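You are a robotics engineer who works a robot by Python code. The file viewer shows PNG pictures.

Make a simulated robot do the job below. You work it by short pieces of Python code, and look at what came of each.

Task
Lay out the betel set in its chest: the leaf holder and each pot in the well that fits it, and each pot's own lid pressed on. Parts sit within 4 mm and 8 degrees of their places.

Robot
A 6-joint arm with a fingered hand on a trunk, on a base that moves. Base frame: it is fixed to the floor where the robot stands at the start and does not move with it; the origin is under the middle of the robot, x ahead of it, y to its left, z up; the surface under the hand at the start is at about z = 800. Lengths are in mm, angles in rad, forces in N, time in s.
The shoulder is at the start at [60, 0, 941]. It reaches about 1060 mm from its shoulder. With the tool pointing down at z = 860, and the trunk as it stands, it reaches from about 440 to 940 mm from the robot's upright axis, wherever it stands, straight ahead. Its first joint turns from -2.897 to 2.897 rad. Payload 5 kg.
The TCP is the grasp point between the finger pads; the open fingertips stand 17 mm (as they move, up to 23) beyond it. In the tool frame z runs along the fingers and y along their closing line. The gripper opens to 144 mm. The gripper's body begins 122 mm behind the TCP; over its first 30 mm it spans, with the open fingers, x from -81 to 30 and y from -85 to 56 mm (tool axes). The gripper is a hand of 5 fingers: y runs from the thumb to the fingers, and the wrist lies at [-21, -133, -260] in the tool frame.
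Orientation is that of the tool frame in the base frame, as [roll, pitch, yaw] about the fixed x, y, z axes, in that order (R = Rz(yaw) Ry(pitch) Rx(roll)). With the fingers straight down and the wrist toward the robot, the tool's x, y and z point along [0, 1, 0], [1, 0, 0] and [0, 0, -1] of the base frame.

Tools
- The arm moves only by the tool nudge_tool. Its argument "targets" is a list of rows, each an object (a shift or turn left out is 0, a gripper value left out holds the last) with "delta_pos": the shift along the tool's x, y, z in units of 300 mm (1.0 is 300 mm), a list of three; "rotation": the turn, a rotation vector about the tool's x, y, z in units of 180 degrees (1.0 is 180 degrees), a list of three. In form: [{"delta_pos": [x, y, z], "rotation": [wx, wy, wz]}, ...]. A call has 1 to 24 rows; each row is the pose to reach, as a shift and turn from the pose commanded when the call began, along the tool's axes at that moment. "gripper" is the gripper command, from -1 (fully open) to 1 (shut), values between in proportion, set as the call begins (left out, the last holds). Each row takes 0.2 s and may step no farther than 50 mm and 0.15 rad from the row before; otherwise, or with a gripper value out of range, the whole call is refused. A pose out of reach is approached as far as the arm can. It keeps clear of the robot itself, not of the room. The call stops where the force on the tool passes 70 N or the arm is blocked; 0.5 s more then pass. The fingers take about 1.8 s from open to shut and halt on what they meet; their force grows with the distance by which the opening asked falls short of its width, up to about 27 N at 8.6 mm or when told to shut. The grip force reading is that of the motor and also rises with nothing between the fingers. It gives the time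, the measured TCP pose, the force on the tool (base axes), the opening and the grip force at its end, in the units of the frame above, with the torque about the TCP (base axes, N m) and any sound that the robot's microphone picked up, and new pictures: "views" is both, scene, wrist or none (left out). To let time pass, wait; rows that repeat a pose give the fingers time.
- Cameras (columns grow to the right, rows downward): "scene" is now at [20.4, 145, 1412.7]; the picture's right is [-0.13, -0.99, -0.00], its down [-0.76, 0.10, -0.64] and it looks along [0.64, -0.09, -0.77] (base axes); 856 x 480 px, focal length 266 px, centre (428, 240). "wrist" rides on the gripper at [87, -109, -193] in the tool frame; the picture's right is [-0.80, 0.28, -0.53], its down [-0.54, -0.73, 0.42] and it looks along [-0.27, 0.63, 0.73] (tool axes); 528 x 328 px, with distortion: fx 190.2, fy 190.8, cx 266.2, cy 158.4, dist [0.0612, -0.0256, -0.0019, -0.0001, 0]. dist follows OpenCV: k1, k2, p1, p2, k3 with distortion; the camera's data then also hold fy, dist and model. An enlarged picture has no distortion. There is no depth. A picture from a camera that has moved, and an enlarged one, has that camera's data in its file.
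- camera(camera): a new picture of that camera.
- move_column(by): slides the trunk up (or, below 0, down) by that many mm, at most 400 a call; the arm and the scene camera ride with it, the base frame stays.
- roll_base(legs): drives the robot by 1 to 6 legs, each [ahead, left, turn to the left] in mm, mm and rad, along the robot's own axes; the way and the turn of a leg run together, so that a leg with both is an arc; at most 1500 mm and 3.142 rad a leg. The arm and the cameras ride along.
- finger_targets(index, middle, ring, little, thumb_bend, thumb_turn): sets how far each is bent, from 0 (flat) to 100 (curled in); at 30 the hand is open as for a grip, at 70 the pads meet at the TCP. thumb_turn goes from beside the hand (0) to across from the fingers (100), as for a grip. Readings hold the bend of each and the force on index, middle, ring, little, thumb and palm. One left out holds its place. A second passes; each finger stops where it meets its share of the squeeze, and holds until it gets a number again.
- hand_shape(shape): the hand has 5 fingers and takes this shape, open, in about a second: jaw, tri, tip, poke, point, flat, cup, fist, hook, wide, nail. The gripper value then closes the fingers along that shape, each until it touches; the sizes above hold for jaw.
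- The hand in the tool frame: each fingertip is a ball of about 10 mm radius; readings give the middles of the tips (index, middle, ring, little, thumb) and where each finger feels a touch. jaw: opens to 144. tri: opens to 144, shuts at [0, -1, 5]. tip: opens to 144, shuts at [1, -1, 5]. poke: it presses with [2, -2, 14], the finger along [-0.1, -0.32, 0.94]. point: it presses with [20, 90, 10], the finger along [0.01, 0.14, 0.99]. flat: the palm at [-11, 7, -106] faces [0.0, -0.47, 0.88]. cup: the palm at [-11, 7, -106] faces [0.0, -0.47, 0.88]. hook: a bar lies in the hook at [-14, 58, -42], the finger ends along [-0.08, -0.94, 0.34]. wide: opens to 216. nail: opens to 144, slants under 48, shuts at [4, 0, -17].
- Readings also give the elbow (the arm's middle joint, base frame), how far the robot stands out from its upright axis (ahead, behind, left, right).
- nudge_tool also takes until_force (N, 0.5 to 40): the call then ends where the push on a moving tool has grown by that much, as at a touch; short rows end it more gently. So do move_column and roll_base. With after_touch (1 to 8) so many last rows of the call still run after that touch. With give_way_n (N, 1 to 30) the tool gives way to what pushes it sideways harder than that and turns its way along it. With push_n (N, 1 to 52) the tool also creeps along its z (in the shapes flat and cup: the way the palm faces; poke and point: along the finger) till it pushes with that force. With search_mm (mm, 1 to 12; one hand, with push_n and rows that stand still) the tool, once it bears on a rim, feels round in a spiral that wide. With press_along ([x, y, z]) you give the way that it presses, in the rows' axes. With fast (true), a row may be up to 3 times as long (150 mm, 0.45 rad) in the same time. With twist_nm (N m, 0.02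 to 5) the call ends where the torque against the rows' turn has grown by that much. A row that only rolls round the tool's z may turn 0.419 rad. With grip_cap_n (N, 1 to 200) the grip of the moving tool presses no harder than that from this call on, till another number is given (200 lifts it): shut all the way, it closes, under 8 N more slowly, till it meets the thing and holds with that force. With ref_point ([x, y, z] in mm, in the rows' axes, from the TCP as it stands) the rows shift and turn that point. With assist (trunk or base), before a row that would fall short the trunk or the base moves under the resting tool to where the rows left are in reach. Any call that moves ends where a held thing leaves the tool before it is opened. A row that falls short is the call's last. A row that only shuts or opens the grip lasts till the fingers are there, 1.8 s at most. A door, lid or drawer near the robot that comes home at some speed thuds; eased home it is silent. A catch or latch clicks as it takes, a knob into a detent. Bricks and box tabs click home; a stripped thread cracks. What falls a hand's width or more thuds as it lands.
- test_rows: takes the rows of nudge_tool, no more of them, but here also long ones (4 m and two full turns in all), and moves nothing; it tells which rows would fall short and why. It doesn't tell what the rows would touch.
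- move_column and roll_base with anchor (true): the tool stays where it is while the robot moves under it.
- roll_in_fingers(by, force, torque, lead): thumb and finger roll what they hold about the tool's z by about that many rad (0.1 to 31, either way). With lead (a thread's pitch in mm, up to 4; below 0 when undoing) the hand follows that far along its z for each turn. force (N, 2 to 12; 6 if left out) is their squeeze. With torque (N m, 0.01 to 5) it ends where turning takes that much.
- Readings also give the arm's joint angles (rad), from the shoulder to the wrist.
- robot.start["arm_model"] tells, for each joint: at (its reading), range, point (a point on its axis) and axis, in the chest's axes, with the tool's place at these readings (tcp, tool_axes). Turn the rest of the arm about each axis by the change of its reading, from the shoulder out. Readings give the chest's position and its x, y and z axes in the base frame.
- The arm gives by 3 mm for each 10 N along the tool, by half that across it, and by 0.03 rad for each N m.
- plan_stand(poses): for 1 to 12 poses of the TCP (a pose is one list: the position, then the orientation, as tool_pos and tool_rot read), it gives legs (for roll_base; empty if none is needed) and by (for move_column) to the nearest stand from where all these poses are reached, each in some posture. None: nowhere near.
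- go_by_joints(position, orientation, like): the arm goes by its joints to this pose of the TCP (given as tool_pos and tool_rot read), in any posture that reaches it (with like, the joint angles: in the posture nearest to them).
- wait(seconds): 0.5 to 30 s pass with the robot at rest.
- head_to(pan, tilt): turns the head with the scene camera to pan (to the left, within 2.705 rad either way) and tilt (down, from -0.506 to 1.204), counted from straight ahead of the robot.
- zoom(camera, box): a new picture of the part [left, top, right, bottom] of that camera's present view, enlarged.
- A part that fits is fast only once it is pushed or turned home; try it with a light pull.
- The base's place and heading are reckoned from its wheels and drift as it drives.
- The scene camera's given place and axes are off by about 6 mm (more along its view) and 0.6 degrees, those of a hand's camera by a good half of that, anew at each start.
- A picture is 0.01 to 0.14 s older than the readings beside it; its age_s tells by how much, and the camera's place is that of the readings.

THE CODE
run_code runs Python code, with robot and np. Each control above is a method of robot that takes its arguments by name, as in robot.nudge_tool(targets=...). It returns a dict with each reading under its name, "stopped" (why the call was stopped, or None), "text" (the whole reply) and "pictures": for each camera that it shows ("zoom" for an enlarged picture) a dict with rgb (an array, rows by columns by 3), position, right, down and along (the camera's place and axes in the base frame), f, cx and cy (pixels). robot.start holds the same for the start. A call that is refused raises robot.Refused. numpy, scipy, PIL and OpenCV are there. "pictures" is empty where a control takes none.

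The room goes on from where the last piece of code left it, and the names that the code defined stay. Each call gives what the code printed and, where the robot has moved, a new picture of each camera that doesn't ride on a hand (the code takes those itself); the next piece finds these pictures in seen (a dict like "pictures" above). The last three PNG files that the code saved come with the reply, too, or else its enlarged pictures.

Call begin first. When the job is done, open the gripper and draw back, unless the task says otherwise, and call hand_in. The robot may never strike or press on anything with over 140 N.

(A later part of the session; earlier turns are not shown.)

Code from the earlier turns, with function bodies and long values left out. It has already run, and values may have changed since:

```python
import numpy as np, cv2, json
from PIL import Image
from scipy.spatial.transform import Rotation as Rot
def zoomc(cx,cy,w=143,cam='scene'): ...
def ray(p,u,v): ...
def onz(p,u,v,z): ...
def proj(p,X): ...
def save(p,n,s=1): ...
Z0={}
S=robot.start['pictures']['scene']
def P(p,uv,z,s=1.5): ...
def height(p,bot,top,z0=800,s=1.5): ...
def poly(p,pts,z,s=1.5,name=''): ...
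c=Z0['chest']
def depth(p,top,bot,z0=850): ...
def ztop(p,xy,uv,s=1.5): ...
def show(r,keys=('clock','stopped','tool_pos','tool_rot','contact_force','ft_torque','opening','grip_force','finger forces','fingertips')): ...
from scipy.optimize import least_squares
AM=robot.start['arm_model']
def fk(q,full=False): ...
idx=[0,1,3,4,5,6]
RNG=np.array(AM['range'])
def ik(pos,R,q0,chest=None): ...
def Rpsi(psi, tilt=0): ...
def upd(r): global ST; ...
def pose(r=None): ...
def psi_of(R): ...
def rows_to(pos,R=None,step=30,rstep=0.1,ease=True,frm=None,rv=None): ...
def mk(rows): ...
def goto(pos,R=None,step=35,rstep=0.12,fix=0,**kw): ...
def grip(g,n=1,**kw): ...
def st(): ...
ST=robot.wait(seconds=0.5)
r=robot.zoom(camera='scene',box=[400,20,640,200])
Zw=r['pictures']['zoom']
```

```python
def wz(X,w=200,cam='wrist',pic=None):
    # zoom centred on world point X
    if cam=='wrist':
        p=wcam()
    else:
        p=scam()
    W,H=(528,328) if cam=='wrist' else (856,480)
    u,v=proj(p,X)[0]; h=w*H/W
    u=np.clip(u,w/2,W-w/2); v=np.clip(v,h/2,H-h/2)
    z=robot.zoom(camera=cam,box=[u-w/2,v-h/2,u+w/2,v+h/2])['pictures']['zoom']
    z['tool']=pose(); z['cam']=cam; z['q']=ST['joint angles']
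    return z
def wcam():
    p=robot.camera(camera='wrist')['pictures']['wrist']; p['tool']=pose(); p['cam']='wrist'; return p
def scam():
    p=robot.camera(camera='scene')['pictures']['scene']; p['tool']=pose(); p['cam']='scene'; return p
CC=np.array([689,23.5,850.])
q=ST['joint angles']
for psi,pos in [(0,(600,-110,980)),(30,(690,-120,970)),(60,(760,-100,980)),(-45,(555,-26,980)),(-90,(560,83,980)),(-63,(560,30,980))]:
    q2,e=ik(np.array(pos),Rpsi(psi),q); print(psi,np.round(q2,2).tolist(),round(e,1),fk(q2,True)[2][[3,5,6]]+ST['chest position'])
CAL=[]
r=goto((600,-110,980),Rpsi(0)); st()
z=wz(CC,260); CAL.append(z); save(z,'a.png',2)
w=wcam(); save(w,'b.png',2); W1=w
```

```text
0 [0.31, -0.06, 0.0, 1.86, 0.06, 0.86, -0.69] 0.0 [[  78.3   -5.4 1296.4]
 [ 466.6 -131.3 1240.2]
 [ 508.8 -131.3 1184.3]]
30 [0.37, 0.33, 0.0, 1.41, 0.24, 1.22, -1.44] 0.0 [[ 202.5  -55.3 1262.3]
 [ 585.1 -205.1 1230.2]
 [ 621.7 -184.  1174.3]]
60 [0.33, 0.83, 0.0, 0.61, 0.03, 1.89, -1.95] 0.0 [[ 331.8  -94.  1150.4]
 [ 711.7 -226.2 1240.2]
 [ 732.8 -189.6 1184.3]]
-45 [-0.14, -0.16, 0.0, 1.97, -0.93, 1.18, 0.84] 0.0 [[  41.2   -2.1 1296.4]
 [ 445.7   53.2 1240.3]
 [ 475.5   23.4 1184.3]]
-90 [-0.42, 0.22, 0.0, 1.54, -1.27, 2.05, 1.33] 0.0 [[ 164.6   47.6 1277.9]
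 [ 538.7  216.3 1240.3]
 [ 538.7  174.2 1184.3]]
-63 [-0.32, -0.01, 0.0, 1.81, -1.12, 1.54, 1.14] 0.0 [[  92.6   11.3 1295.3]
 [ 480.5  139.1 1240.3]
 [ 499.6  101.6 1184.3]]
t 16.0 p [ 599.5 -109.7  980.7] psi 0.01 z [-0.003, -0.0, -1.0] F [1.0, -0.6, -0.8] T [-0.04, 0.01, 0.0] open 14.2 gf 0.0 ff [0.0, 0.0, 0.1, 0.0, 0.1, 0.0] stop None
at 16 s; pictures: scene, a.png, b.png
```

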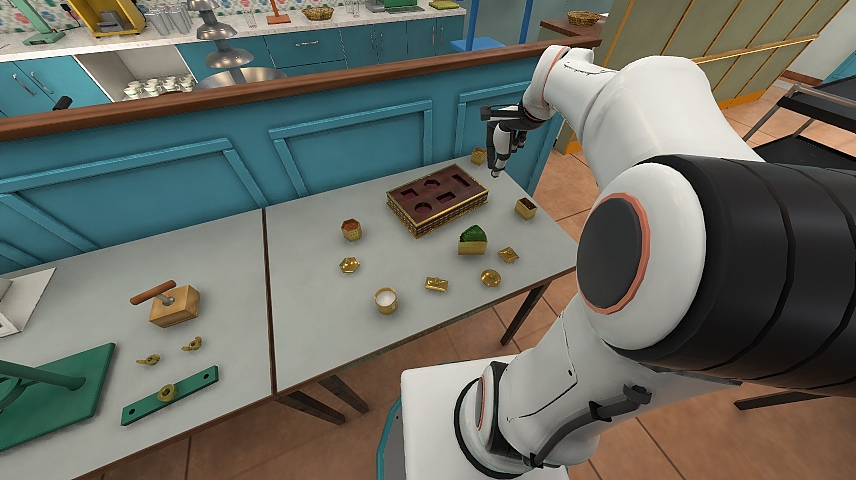

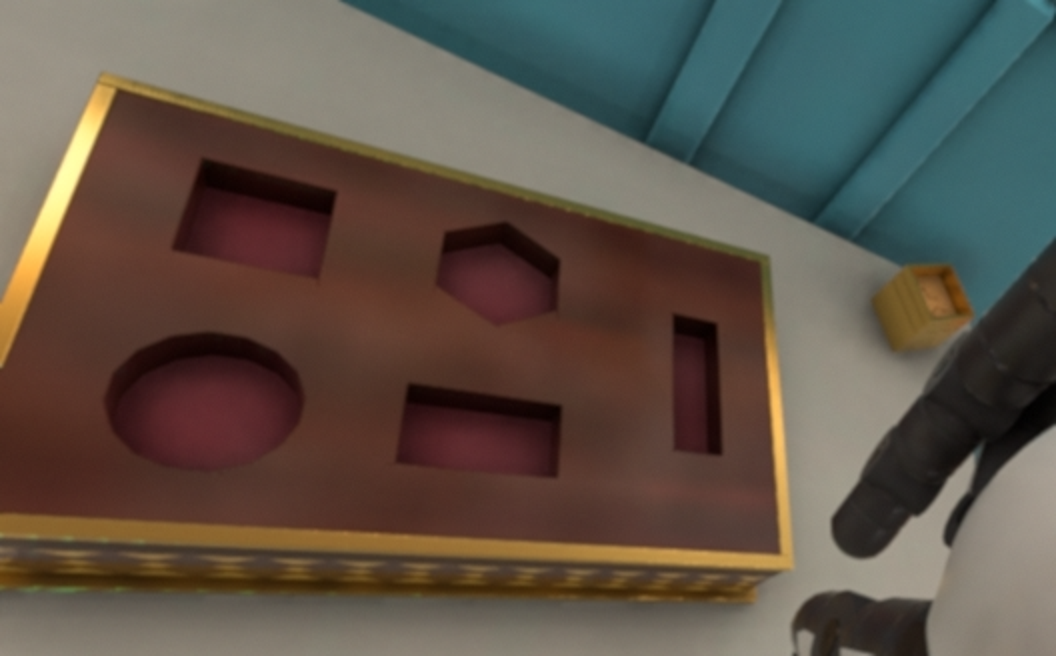

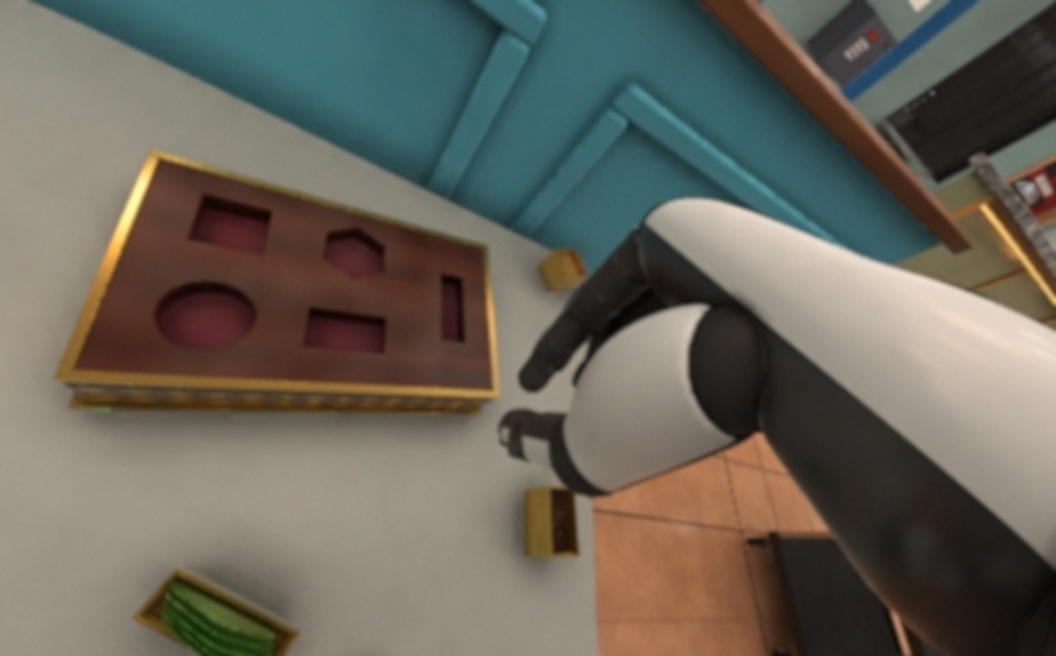

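```python
def tri(obs):
    A=np.zeros((3,3));b=np.zeros(3);R=[]
    for p,u,v in obs:
        o,d=ray(p,u,v);M=np.eye(3)-np.outer(d,d);A+=M;b+=M@o;R.append((o,M))
    X=np.linalg.solve(A,b)
    return X,np.round([np.linalg.norm(M@(X-o)) for o,M in R],1)
nw=np.array([np.cos(np.radians(17.5)),np.sin(np.radians(17.5)),0])
for a,b in [((632,85),(400,296)),((970,245),(968,80)),((545,12),(288,322))]:
    X,e=tri([(W1,a[0]/2,a[1]/2),(Zw,b[0]/1.5,b[1]/1.5)]); print(X,e,X@nw)
print('table edge',np.array([739.6,604,0])@nw,'pot',np.array([908,-175,0])@nw)
def calshots():
    for X in [(650,100,850),(700,-20,850)]:
        CAL.append(wz(np.array(X,float),150))
    CAL.append(wz(CC,300))
calshots()
for psi,pos in [(30,(680,-110,960)),(60,(740,-90,960))]:
    goto(pos,Rpsi(psi)); st(); calshots()
save(CAL[-1],'a.png',2); save(CAL[-2],'b.png',2); save(CAL[-3],'c.png',2)
```

```text
[ 975.4  -90.2 1027.3] [3.8 3.8] 903.1240183146186
[1118.6 -644.7 1134.3] [1.2 1.2] 872.9745906825411
[ 892.4   18.2 1045.5] [3.3 3.3] 856.6018248815802
table edge 886.9953596739697 pot 813.3514763661423
t 17.9 p [ 678.9 -110.9  959.3] psi 30.15 z [0.004, -0.005, -1.0] F [-0.2, 0.0, 0.8] T [0.01, 0.0, 0.04] open 14.2 gf 0.0 ff [0.1, 0.0, 0.0, 0.1, 0.0, 0.1] stop None
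t 19.9 p [741.1 -90.3 960.2] psi 59.88 z [-0.003, 0.006, -1.0] F [0.6, 0.1, -0.9] T [-0.04, -0.02, 0.01] open 14.2 gf 0.1 ff [0.0, 0.1, 0.0, 0.0, 0.0, 0.0] stop None
at 20 s; pictures: scene, a.png, b.png, c.png
```

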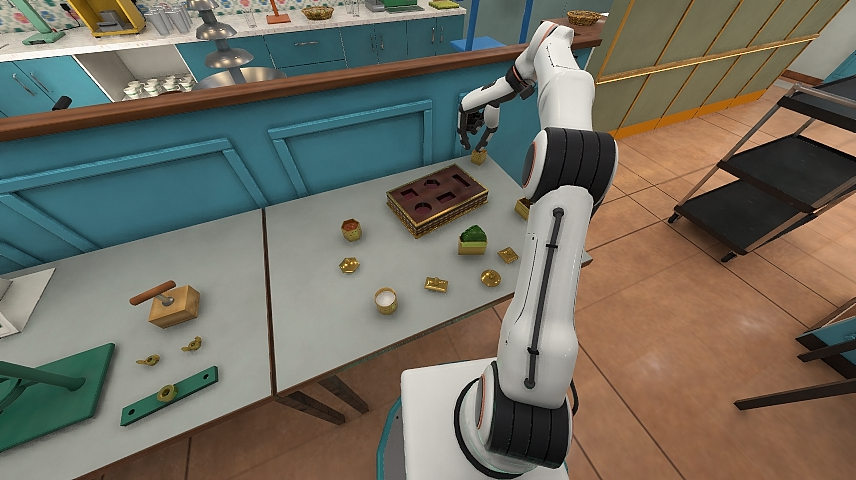

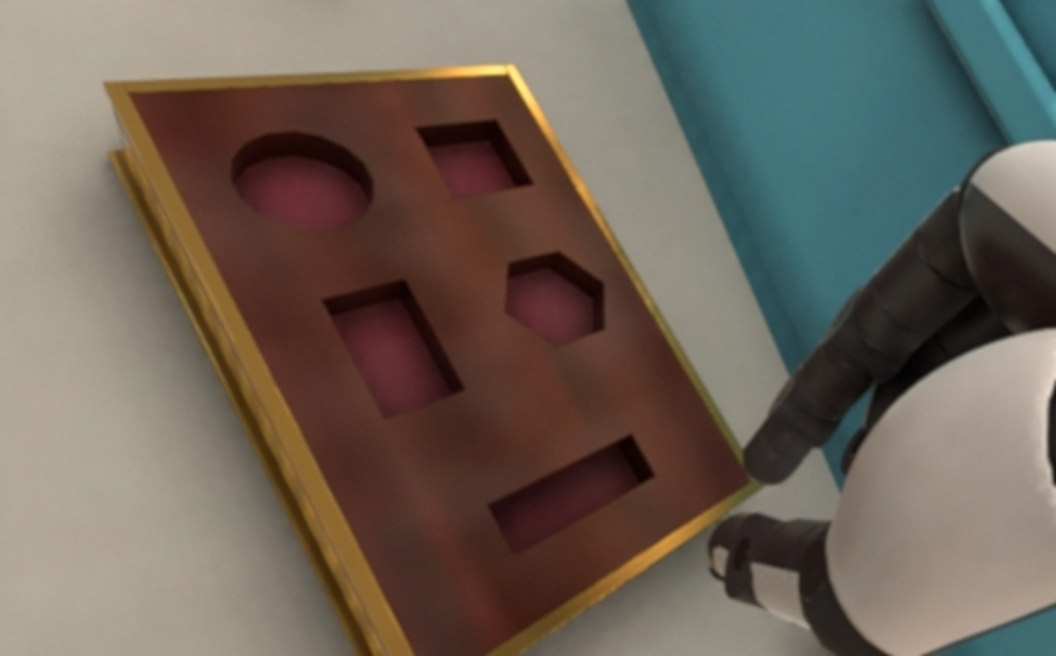

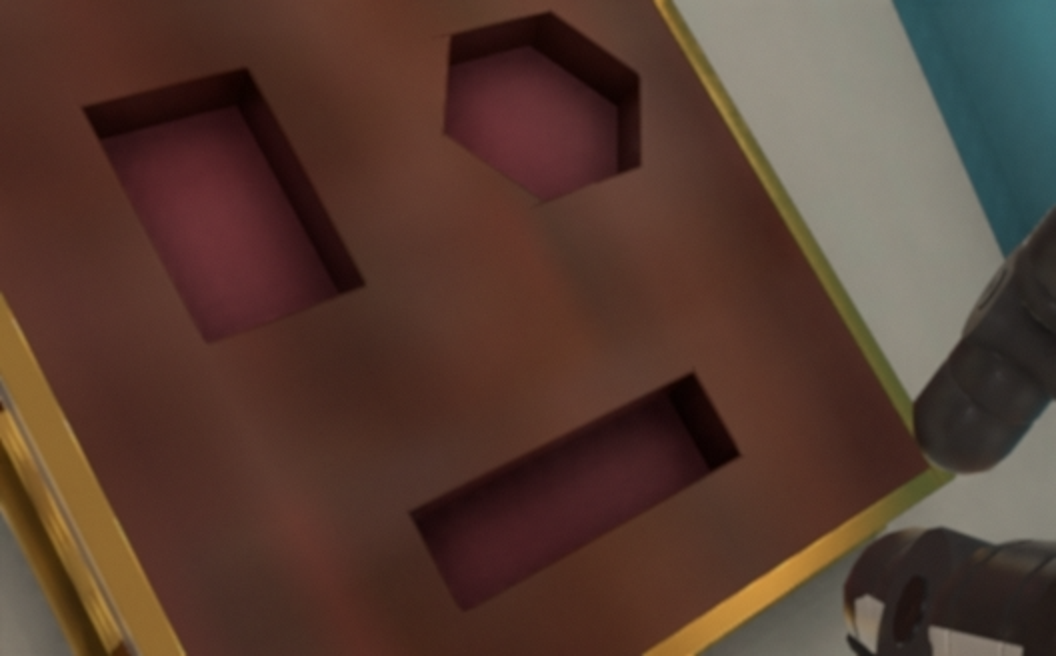

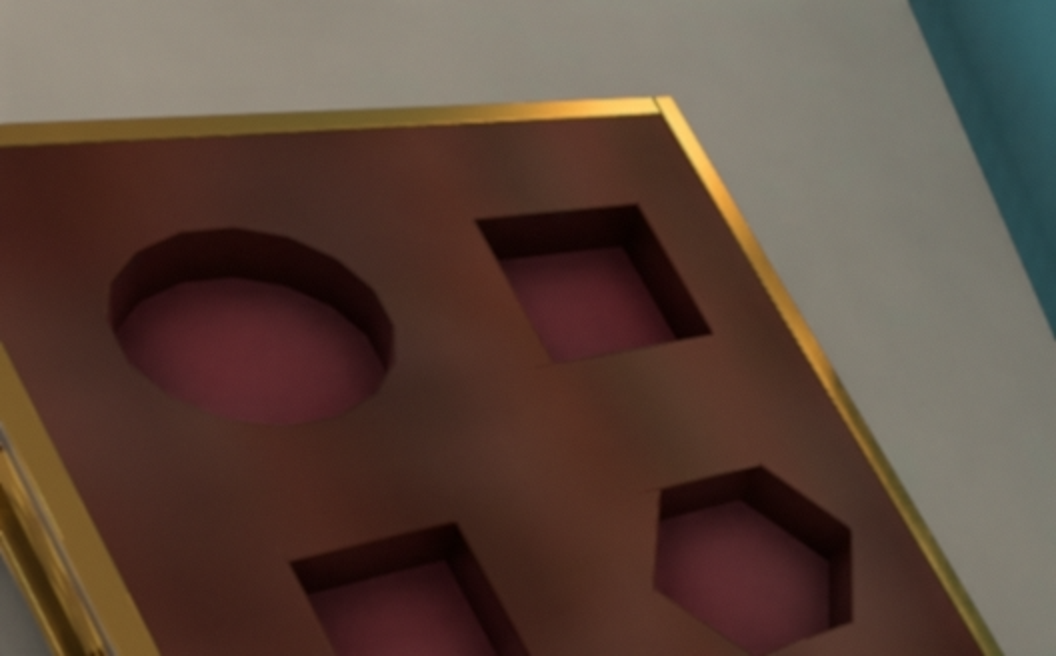

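```python
for psi,pos in [(26,(620,20,930)),(-10,(640,0,940)),(-45,(600,0,960)),(-85,(600,80,960))]:
    r=goto(pos,Rpsi(psi)); st()
    if r['stopped']: break
    calshots()
save(CAL[-1],'a.png',2); save(CAL[-4],'b.png',2); save(CAL[-10],'c.png',2)
print(ST['chest position'],ST['joint angles'])
```

```text
t 22.1 p [619.2  20.1 930.8] psi 26.02 z [0.001, 0.002, -1.0] F [-0.5, 0.7, 0.0] T [0.02, 0.02, -0.01] open 14.2 gf 0.0 ff [0.0, 0.0, 0.0, 0.0, 0.1, 0.0] stop None
t 24.0 p [642.7  -0.1 938.7] psi -9.96 z [-0.001, -0.002, -1.0] F [-0.6, 0.7, 0.4] T [0.0, 0.02, -0.01] open 14.2 gf 0.0 ff [0.0, 0.1, 0.0, 0.0, 0.0, 0.0] stop None
SHORT [597.7   1.3 962.1] [600.   0. 960.] clock: 25.9
tool_pos: [597.7, 1.3, 962.1]
tool_rot: [-3.141, -0.005, 0.783]
contact_force: [-0.2, 0.2, 0.7]
ft_torque: [-0.02, 0.0, 0.0]
opening: 14.2
grip_force: 0.1
shape: tip
bend: [65.0, 93.0, 95.0, 96.0, 66.0, 100.0]
finger forces: [0.0, 0.1, 0.0, 0.0, 0.0, 0.1]
fingertips: [[1.5, 17.0, 5.9], [
t 25.9 p [597.7   1.3 962.1] psi -45.14 z [0.003, 0.004, -1.0] F [-0.2, 0.2, 0.7] T [-0.02, 0.0, 0.0] open 14.2 gf 0.1 ff [0.0, 0.1, 0.0, 0.0, 0.0, 0.1] stop None
t 28.1 p [599.8  79.4 958.1] psi -85.13 z [0.001, -0.009, -1.0] F [0.0, -0.7, 0.0] T [-0.01, 0.02, -0.03] open 14.2 gf 0.0 ff [0.0, 0.0, 0.1, 0.0, 0.0, 0.0] stop None
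[-0.4, 2.0, 940.8] [-0.398, 0.295, 0.0, 1.494, -1.241, 1.925, 1.326]
at 28 s; pictures: scene, a.png, b.png, c.png
```

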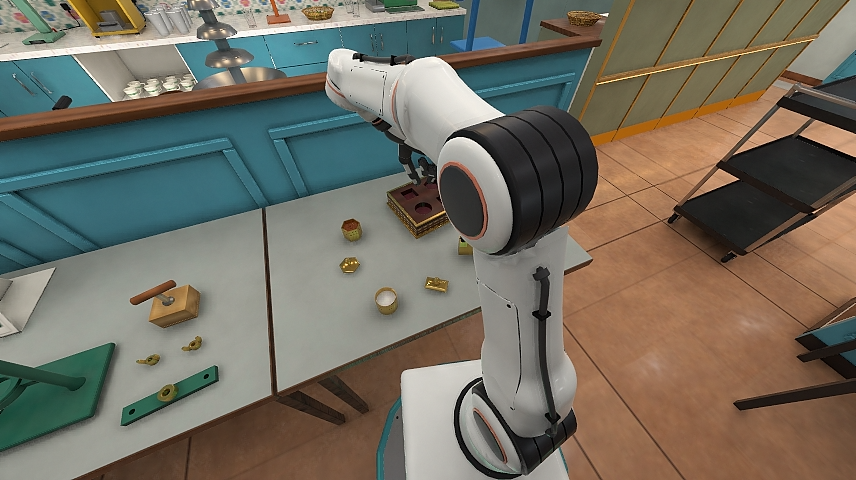

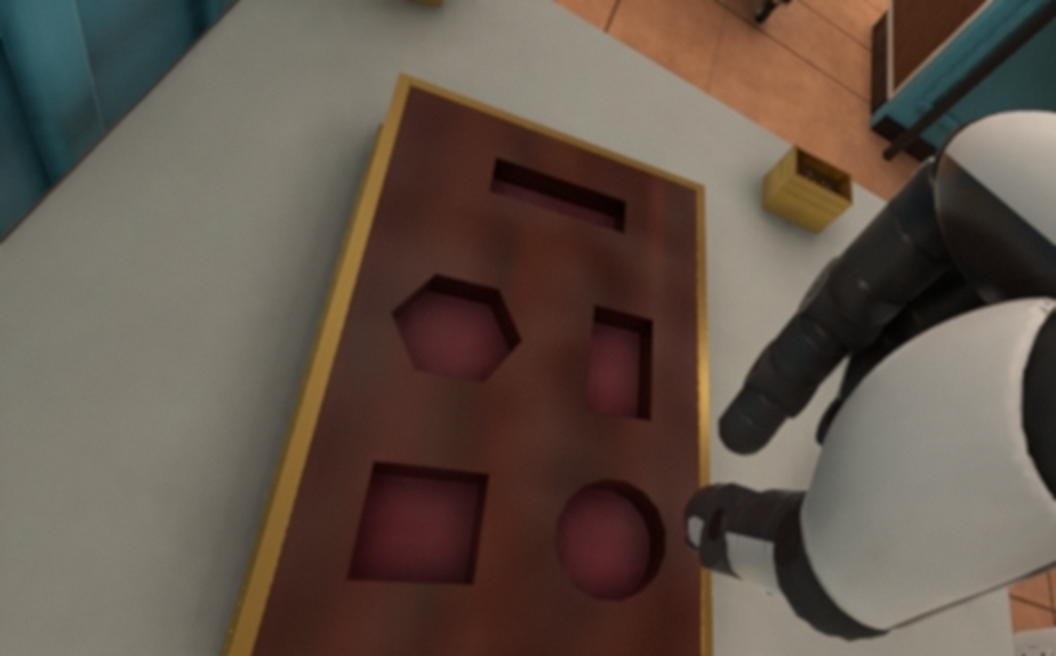

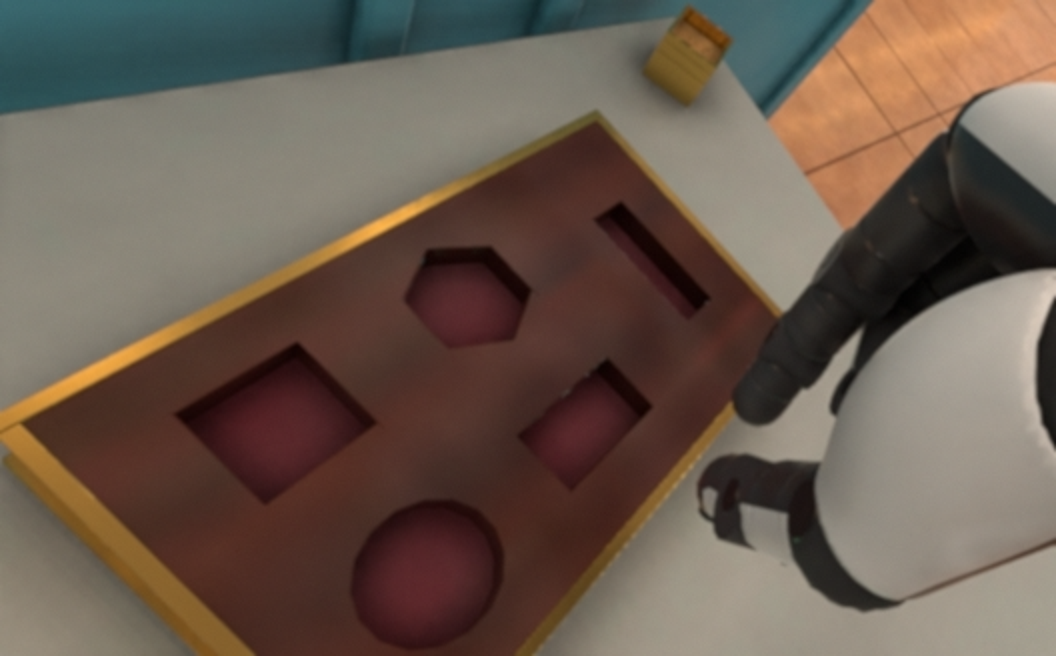

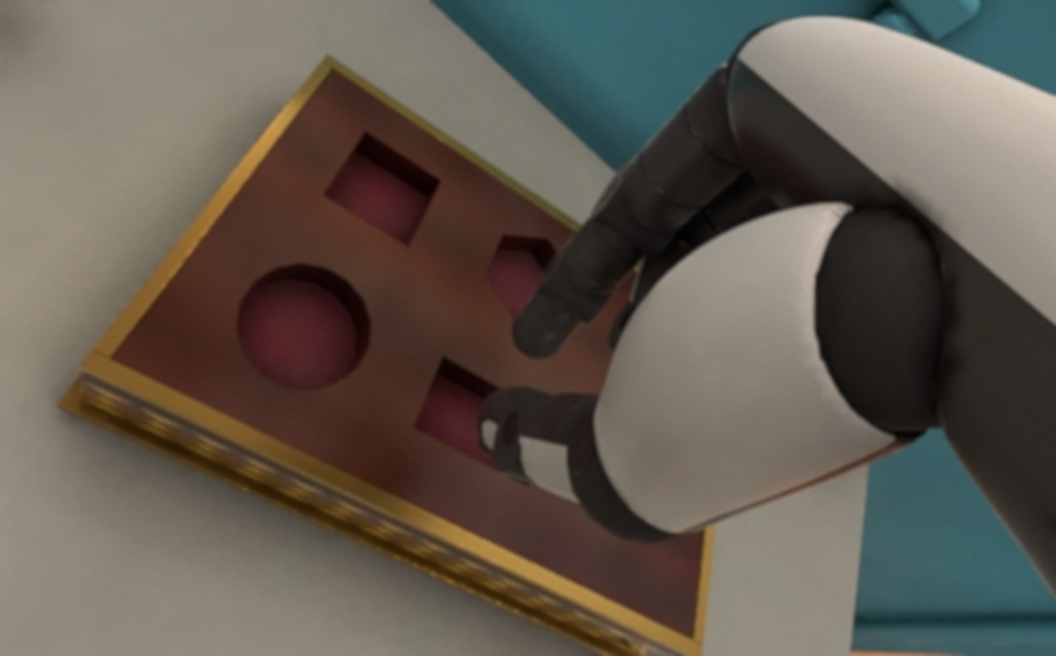

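```python
from scipy.ndimage import map_coordinates, gaussian_filter
CORR={'wrist':np.zeros(6),'scene':np.zeros(6)}
def corr(p,c=None,extra=None):
    # corrected camera: rotation (rad, cam axes) and shift (mm, cam axes)
    c=CORR[p.get('cam','scene')] if c is None else c
    M=np.stack([p['right'],p['down'],p['along']],1).astype(float)
    U,_,Vt=np.linalg.svd(M); M=U@Vt
    pos=np.array(p['position'],float)+M@c[3:]
    M=M@Rot.from_rotvec(c[:3]).as_matrix()
    if extra is not None:
        t=p['tool'][0]; E=Rot.from_rotvec(extra[:3]).as_matrix()
        pos=t+E@(pos-t)+extra[3:]; M=E@M
    q=dict(p); q.update(position=pos,right=M[:,0],down=M[:,1],along=M[:,2]); return q
def rectp(a,b): return np.array([[a/2,b/2],[-a/2,b/2],[-a/2,-b/2],[a/2,-b/2]])
def ngon(n,R,ph=0): t=ph+np.arange(n)*2*np.pi/n; return np.stack([R*np.cos(t),R*np.sin(t)],1)
def place(P2,x,y,z,ang):
    c,s=np.cos(np.radians(ang)),np.sin(np.radians(ang))
    return np.c_[P2@np.array([[c,s],[-s,c]])+[x,y],np.full(len(P2),z)]
def segs(V): return [(V[i],V[(i+1)%len(V)]) for i in range(len(V))]
def samples(SG,ts):
    A=np.array([a for a,b in SG]);B=np.array([b for a,b in SG])
    X=(A[:,None]+(B-A)[:,None]*np.array(ts)[None,:,None]).reshape(-1,3)
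    T=np.repeat((B-A)/np.linalg.norm(B-A,axis=1)[:,None],len(ts),0)
    return X,T
def find_edges(p,X,T,rad,thr=2.0,sig=1.0,prior=0.6):
    if ('sm',sig) not in p['_c']: p['_c'][('sm',sig)]=gaussian_filter(p['rgb'].astype(float),(sig,sig,0))
    im=p['_c'][('sm',sig)];H,W=im.shape[:2]
    uv=proj(p,X);t=proj(p,X+T*0.5)-uv;t/=np.linalg.norm(t,axis=1)[:,None];n=np.stack([-t[:,1],t[:,0]],1)
    s=np.arange(-rad-1,rad+1.01,0.5)
    prof=0
    for k in (-2,-1,0,1,2):
        Q=uv[:,None]+n[:,None]*s[None,:,None]+k*t[:,None]-0.5
        prof=prof+np.stack([map_coordinates(im[...,c],[Q[...,1],Q[...,0]],order=1,mode='nearest') for c in range(3)],-1)/5
    g=np.linalg.norm(prof[:,2:]-prof[:,:-2],axis=-1);s=s[1:-1]
    wg=g*np.exp(-prior*(s/rad)**2)
    loc=np.zeros_like(g,bool);loc[:,1:-1]=(g[:,1:-1]>=g[:,2:])&(g[:,1:-1]>=g[:,:-2])
    i=np.argmax(wg*loc,1);i=np.clip(i,1,len(s)-2);ar=np.arange(len(X))
    a,b,c=g[ar,i-1],g[ar,i],g[ar,i+1]
    off=s[i]+0.5*np.clip(0.5*(a-c)/np.minimum(a-2*b+c,-1e-6),-1,1)
    ok=loc[ar,i]&(b>thr)&(uv[:,0]>3)&(uv[:,0]<W-3)&(uv[:,1]>3)&(uv[:,1]<H-3)
    return uv+n*off[:,None],n,ok,prof
def prep(p):
    p.setdefault('_c',{}); p.setdefault('cam','scene'); return p
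def draw(p,SG,name=None,s=2,pts=None,col=(0,255,255),im=None,crop=None):
    im=np.array(Image.fromarray(p['rgb']).resize((int(p['rgb'].shape[1]*s),int(p['rgb'].shape[0]*s)),Image.BICUBIC)) if im is None else im
    for a,b in SG:
        uv=proj(p,np.array([a,b]))*s-0.5
        if np.abs(uv).max()<1e4: cv2.line(im,tuple(np.round(uv[0]*16).astype(int).tolist()),tuple(np.round(uv[1]*16).astype(int).tolist()),col,1,cv2.LINE_AA,4)
    if pts is not None:
        for q in pts*s-0.5: cv2.circle(im,(int(round(q[0])),int(round(q[1]))),2,(255,0,0),-1)
    if name: Image.fromarray(im).save(name)
    return im
# chest model: z, ang, sq(x,y,a), rect(x,y,a,b), slot(x,y,a,b), hex(x,y,R), round(x,y,R)
m0=np.array([850,26.3,686.6,116.1,44.3,654.7,2.3,34,58.8,731.9,-62.3,75,23.6,726.3,37.5,28.9,614.5,80.7,27.])
def wells(m):
    z,a=m[:2]
    return dict(sq=place(rectp(m[4],m[4]),m[2],m[3],z,a),rect=place(rectp(m[7],m[8]),m[5],m[6],z,a),slot=place(rectp(m[11],m[12]),m[9],m[10],z,a),hex=place(ngon(6,m[15]),m[13],m[14],z,a),round=place(ngon(16,m[18]),m[16],m[17],z,a))
def wellsamples(m):
    W=wells(m);SG=sum([segs(W[k]) for k in('sq','rect','slot','hex')],[])
    X,T=samples(SG,np.linspace(.15,.85,6));X2,T2=samples(segs(W['round']),[.5])
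    return np.r_[X,X2],np.r_[T,T2]
def wellsegs(m): return sum([segs(v) for v in wells(m).values()],[])
for p in CAL+list(Z0.values()): prep(p)
ims=[draw(corr(CAL[i]),wellsegs(m0),s=1) for i in (3,6,9,12,15,18,21)]+[draw(corr(CAL[20]),wellsegs(m0),s=1)]
Image.fromarray(np.vstack([np.hstack(ims[0:2]),np.hstack(ims[2:4]),np.hstack(ims[4:6]),np.hstack(ims[6:8])])).save('a.png')
print(len(CAL))
```

```text
22
at 28 s; pictures: a.png
```

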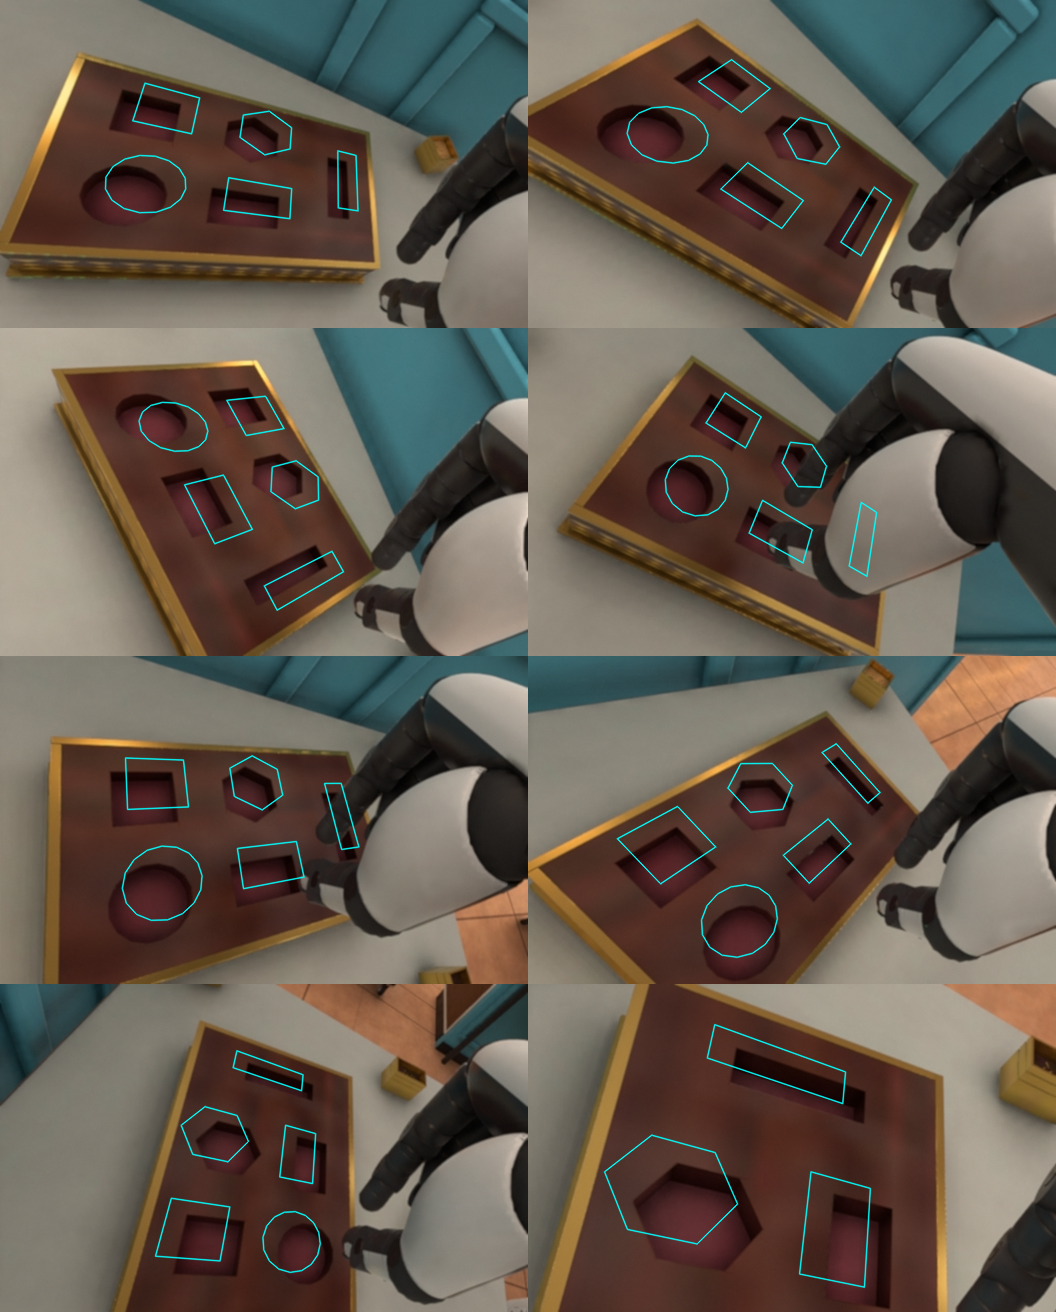

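```python
OB=[(CAL[0],2,dict(sq=[(203,158),(173,249),(319,279),(337,191)],rect=[(408,384),(395,462),(557,477),(563,405)],slot=[(673,315),(674,451),(722,455),(717,322)])),
(CAL[9],2,dict(sq=[(497,120),(416,128),(455,198),(532,184)],rect=[(405,280),(323,298),(388,418),(464,390)],slot=[(634,435),(488,505),(516,553),(654,476)])),
(CAL[21],2,dict(sq=[(348,580),(474,583),(489,475),(373,462)],slot=[(490,191),(625,233),(626,202),(497,157)])),
(CAL[18],2,dict(sq=[(175,414),(267,504),(377,423),(298,343)],slot=[(595,218),(689,319),(711,297),(622,202)])),
(Z0['chest'],1.5,dict(sq=[(311,313),(374,382),(480,335),(415,269)],rect=[(628,359),(684,414),(818,350),(761,299)],slot=[(771,165),(895,269),(944,246),(820,144)]))]
sw=np.r_[[.007]*3,[3.5]*3]; ss=np.r_[[.0105]*3,6,6,9]
def f(x):
    m=x[:19];cw=x[19:25];cs=x[25:31];W=wells(m);res=[cw/sw,cs/ss]
    for p,s,d in OB:
        q=corr(p,cw if p['cam']=='wrist' else cs)
        for k,v in d.items(): res.append((proj(q,W[k])-np.array(v)/s).ravel()/1.0)
    res.append([(m[13]-m[2])-(m0[13]-m0[2]),(m[14]-m[3])-(m0[14]-m0[3]),m[15]-m0[15],(m[16]-m[2])-(m0[16]-m0[2]),(m[17]-m[3])-(m0[17]-m0[3]),m[18]-m0[18]])
    return np.concatenate(res)
s=least_squares(f,np.r_[m0,np.zeros(12)],x_scale='jac')
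m1=s.x[:19];CORR['wrist']=s.x[19:25];CORR['scene']=s.x[25:31]
print(m1,np.round(CORR['wrist'],4).tolist(),np.round(CORR['scene'],4).tolist(),np.sqrt(np.mean(s.fun**2)))
ims=[draw(corr(CAL[i]),wellsegs(m1),s=1) for i in (3,6,9,12,15,18,21)]+[draw(corr(CAL[20]),wellsegs(m1),s=1)]
Image.fromarray(np.vstack([np.hstack(ims[0:2]),np.hstack(ims[2:4]),np.hstack(ims[4:6]),np.hstack(ims[6:8])])).save('a.png')
```

```text
[855.3  26.2 670.3 118.9  43.4 638.2   6.8  32.9  58.  713.4 -57.3  73.4  22.8 710.   40.3  28.9 598.2  83.5  27. ] [-0.0065, 0.0051, 0.0133, -1.2586, -1.7297, 1.2773] [-0.0066, 0.0019, 0.0043, -3.5164, 2.1172, -4.6628] 0.5920524226144788
at 28 s; pictures: a.png
```

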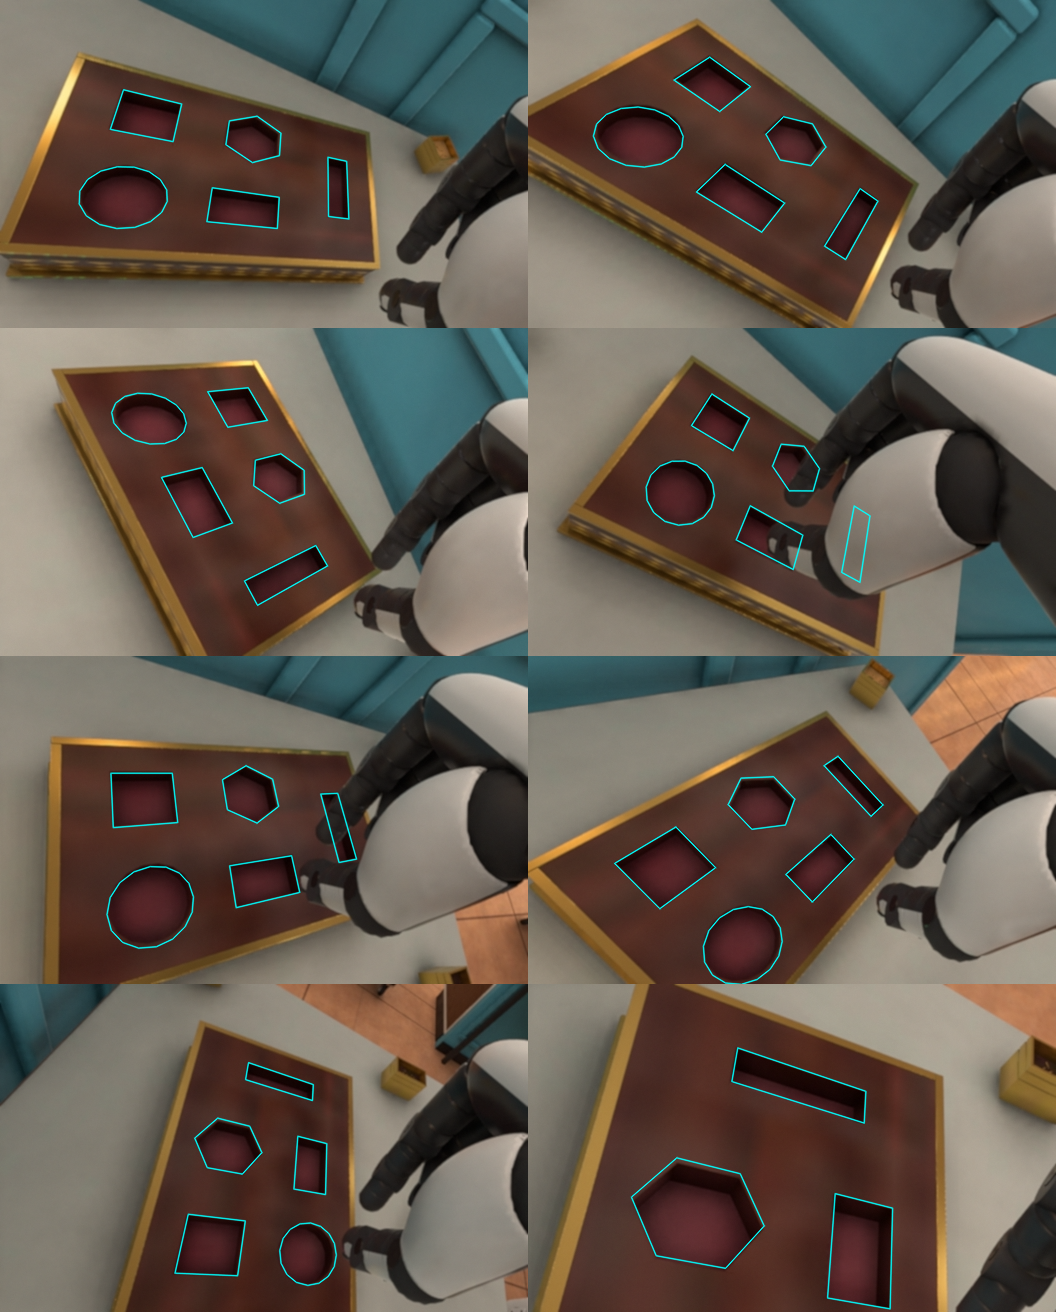

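```python
PICS=CAL+[Z0['chest'],Z0['rp']]
keys=[];gid=[]
for p in PICS:
    if p['cam']=='wrist':
        k=tuple(p['tool'][0].round(1))
        if k not in keys: keys.append(k)
        gid.append(keys.index(k))
    else: gid.append(-1)
NG=len(keys);se=np.r_[[.0015]*3,[.3]*3]
x=np.r_[m1,CORR['wrist'],CORR['scene'],np.zeros(6*NG)]
def cams(x):
    return [corr(p,x[19:25],x[31+6*g:37+6*g]) if g>=0 else corr(p,x[25:31]) for p,g in zip(PICS,gid)]
for rad in (5,4,3,2.5):
    X,T=wellsamples(x[:19]);E=[]
    for q in cams(x):
        e,n,ok,prof=find_edges(q,X,T,rad,thr=1.5)
        # drop grey (hand) pixels
        ends=prof[:,[0,-1]];red=(ends[...,0]>1.25*ends[...,1]).all(1)
        E.append((e,n,ok&red))
    def f(x):
        X,T=wellsamples(x[:19]);res=[x[19:25]/sw,x[25:31]/ss,(x[31:].reshape(-1,6)/se).ravel()]
        for q,(e,n,ok) in zip(cams(x),E):
            d=((proj(q,X[ok])-e[ok])*n[ok]).sum(1)/0.6
            res.append(np.sign(d)*np.sqrt(np.log1p(d*d))*0.5)
        return np.concatenate(res)
    s=least_squares(f,x,x_scale='jac',max_nfev=15);x=s.x
    X,T=wellsamples(x[:19])
    print(rad,[round(float(np.median(np.abs(((proj(q,X[ok])-e[ok])*n[ok]).sum(1)))),2) for q,(e,n,ok) in zip(cams(x),E)])
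m2=x[:19];CORR['wrist']=x[19:25];CORR['scene']=x[25:31]
print(np.round(m2,2).tolist(),np.round(CORR['wrist'],4).tolist(),np.round(CORR['scene'],4).tolist())
print(np.round(x[31:].reshape(-1,6)*[1e3,1e3,1e3,1,1,1],2))
cov=np.linalg.inv(s.jac.T@s.jac);print(np.round(np.sqrt(np.diag(cov))[:31],3).tolist())
Q=cams(x)
draw(Q[20],wellsegs(m2),'a.png',2,pts=E[20][0][E[20][2]]);draw(Q[22],wellsegs(m2),'b.png',1.5);
```

```text
5 [0.12, 0.32, 0.24, 0.14, 0.32, 0.34, 0.16, 0.22, 0.26, 0.25, 0.34, 0.38, 0.21, 0.24, 0.29, 0.19, 0.22, 0.25, 0.28, 0.36, 0.32, 0.28, 0.13, 0.17]
4 [0.12, 0.31, 0.26, 0.15, 0.29, 0.34, 0.18, 0.23, 0.28, 0.23, 0.34, 0.3, 0.17, 0.24, 0.28, 0.17, 0.2, 0.23, 0.29, 0.29, 0.28, 0.26, 0.14, 0.17]
3 [0.11, 0.32, 0.24, 0.15, 0.3, 0.34, 0.18, 0.23, 0.28, 0.23, 0.34, 0.31, 0.19, 0.22, 0.28, 0.18, 0.21, 0.23, 0.28, 0.28, 0.27, 0.26, 0.14, 0.17]
2.5 [0.11, 0.32, 0.24, 0.15, 0.3, 0.34, 0.18, 0.23, 0.29, 0.23, 0.34, 0.3, 0.18, 0.22, 0.28, 0.19, 0.21, 0.23, 0.28, 0.28, 0.27, 0.26, 0.14, 0.17]
[853.69, 26.47, 669.66, 119.0, 44.35, 638.05, 6.23, 34.31, 58.52, 713.8, -57.61, 74.19, 23.89, 708.3, 41.36, 28.51, 599.31, 83.85, 27.06] [-0.0027, 0.0032, 0.0092, -1.0018, -0.1058, 1.9209] [-0.0078, 0.0017, 0.0009, -2.6959, 2.7112, -6.8323]
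[[-0.2 -1.1 -1.2  0.3  0.   0. ]
 [-2.   0.1  0.8 -0.1 -0.6 -0.2]
 [ 0.6  0.2 -0.5  0.   0.1  0.1]
 [-0.1 -1.   0.4  0.3  0.1  0.1]
 [ 0.7  1.9 -0.7 -0.6  0.3 -0.5]
 [ 1.2 -1.1  0.8  0.2  0.6  0.2]
 [-0.9 -0.1 -0.2 -0.2 -0.5  0.3]]
[3.266, 0.174, 0.306, 0.303, 0.13, 0.228, 0.231, 0.132, 0.171, 0.291, 0.289, 0.231, 0.188, 0.211, 0.214, 0.076, 0.313, 0.321, 0.079, 0.002, 0.002, 0.002, 1.766, 1.467, 2.339, 0.002, 0.003, 0.002, 2.593, 2.756, 3.172]
at 28 s; pictures: a.png, b.png
```

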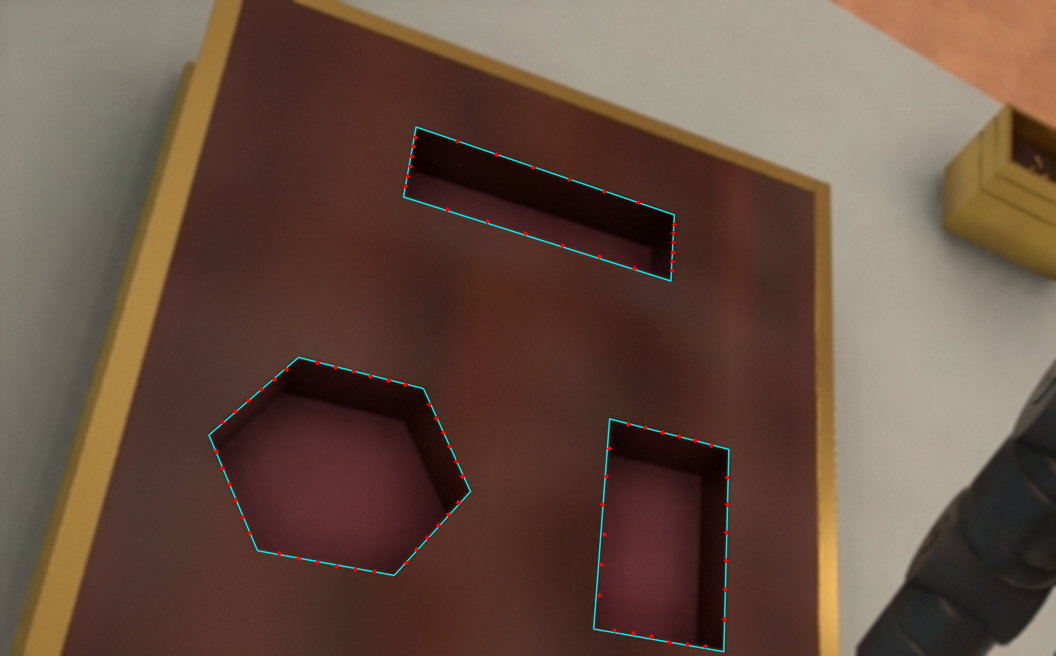

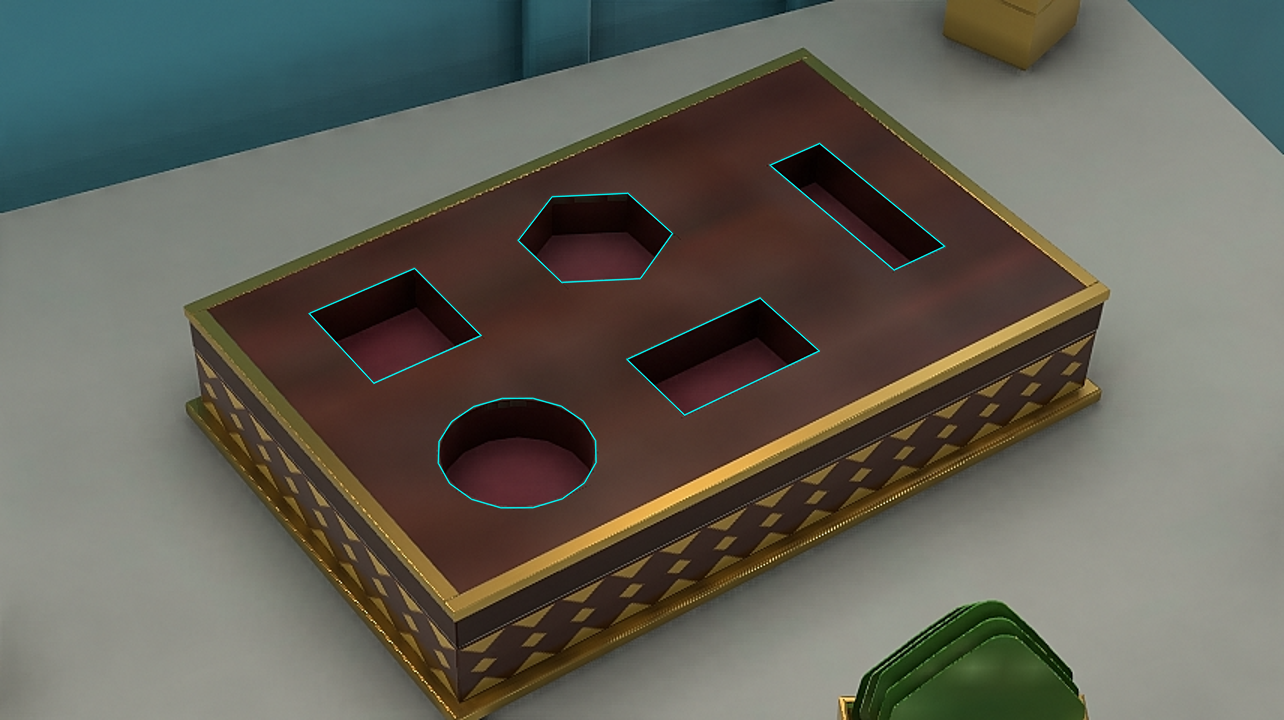

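```python
def Rt(psi,tx=0,ty=0): return Rpsi(psi,tx)@Rot.from_rotvec([0,np.radians(ty),0]).as_matrix()
for psi,tx,ty,pos in [(-30,-20,0,(660,-10,950)),(0,-20,-25,(680,-20,950)),(20,0,25,(660,-30,950)),(10,22,10,(650,-70,960))]:
    R=Rt(psi,tx,ty); q2,e=ik(np.array(pos),R,ST['joint angles'])
    pts=fk(q2,True)[2][[3,5,6]]+ST['chest position']; print(np.round(q2,2).tolist(),round(e,1),pts[1:]@nw,pts[1:,2])
    if e>1: continue
    r=goto(pos,R); st()
    if r['stopped']: break
    calshots()
ims=[draw(corr(prep(p)),wellsegs(m2),s=1) for p in CAL[24::3]]
Image.fromarray(np.vstack([np.hstack(ims[0:2]),np.hstack(ims[2:4])])).save('a.png')
```

```text
[0.02, 0.32, 0.0, 1.41, -0.54, 1.37, 0.16] 0.0 [586.2 600.1] [1240.1 1173.2]
t 31.0 p [661.1  -9.7 947.8] psi -29.73 z [-0.301, 0.168, -0.939] F [0.4, -0.1, 0.0] T [-0.02, -0.01, 0.01] open 14.2 gf 0.0 ff [0.0, 0.0, 0.1, 0.1, 0.0, 0.0] stop None
[-0.12, 0.39, 0.0, 1.34, -0.8, 1.35, -0.35] 0.0 [630.1 644.3] [1225.7 1163.6]
t 33.2 p [679.7 -20.4 951.4] psi -0.24 z [-0.311, -0.421, -0.852] F [0.1, -0.6, -0.1] T [0.01, -0.03, -0.01] open 14.2 gf 0.1 ff [0.1, 0.0, 0.0, 0.0, 0.0, 0.0] stop None
[0.37, 0.33, 0.0, 1.54, 0.44, 1.31, -1.25] 0.0 [492.8 533.9] [1176.8 1126.2]
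t 35.9 p [659.2 -30.  951.2] psi 19.91 z [-0.145, 0.4, -0.905] F [0.5, 0.0, 0.2] T [-0.04, -0.04, 0.0] open 14.2 gf 0.0 ff [0.0, 0.0, 0.1, 0.0, 0.0, 0.0] stop None
[0.42, 0.0, 0.0, 2.04, 1.1, 0.77, -1.69] 0.0 [373.8 434.3] [1144.2 1109. ]
t 38.2 p [650.6 -70.8 959.1] psi 10.10 z [0.332, 0.236, -0.913] F [-0.3, -0.4, 0.0] T [0.0, 0.01, -0.03] open 14.2 gf 0.0 ff [0.1, 0.0, 0.0, 0.0, 0.1, 0.0] stop None
at 38 s; pictures: scene, a.png
```

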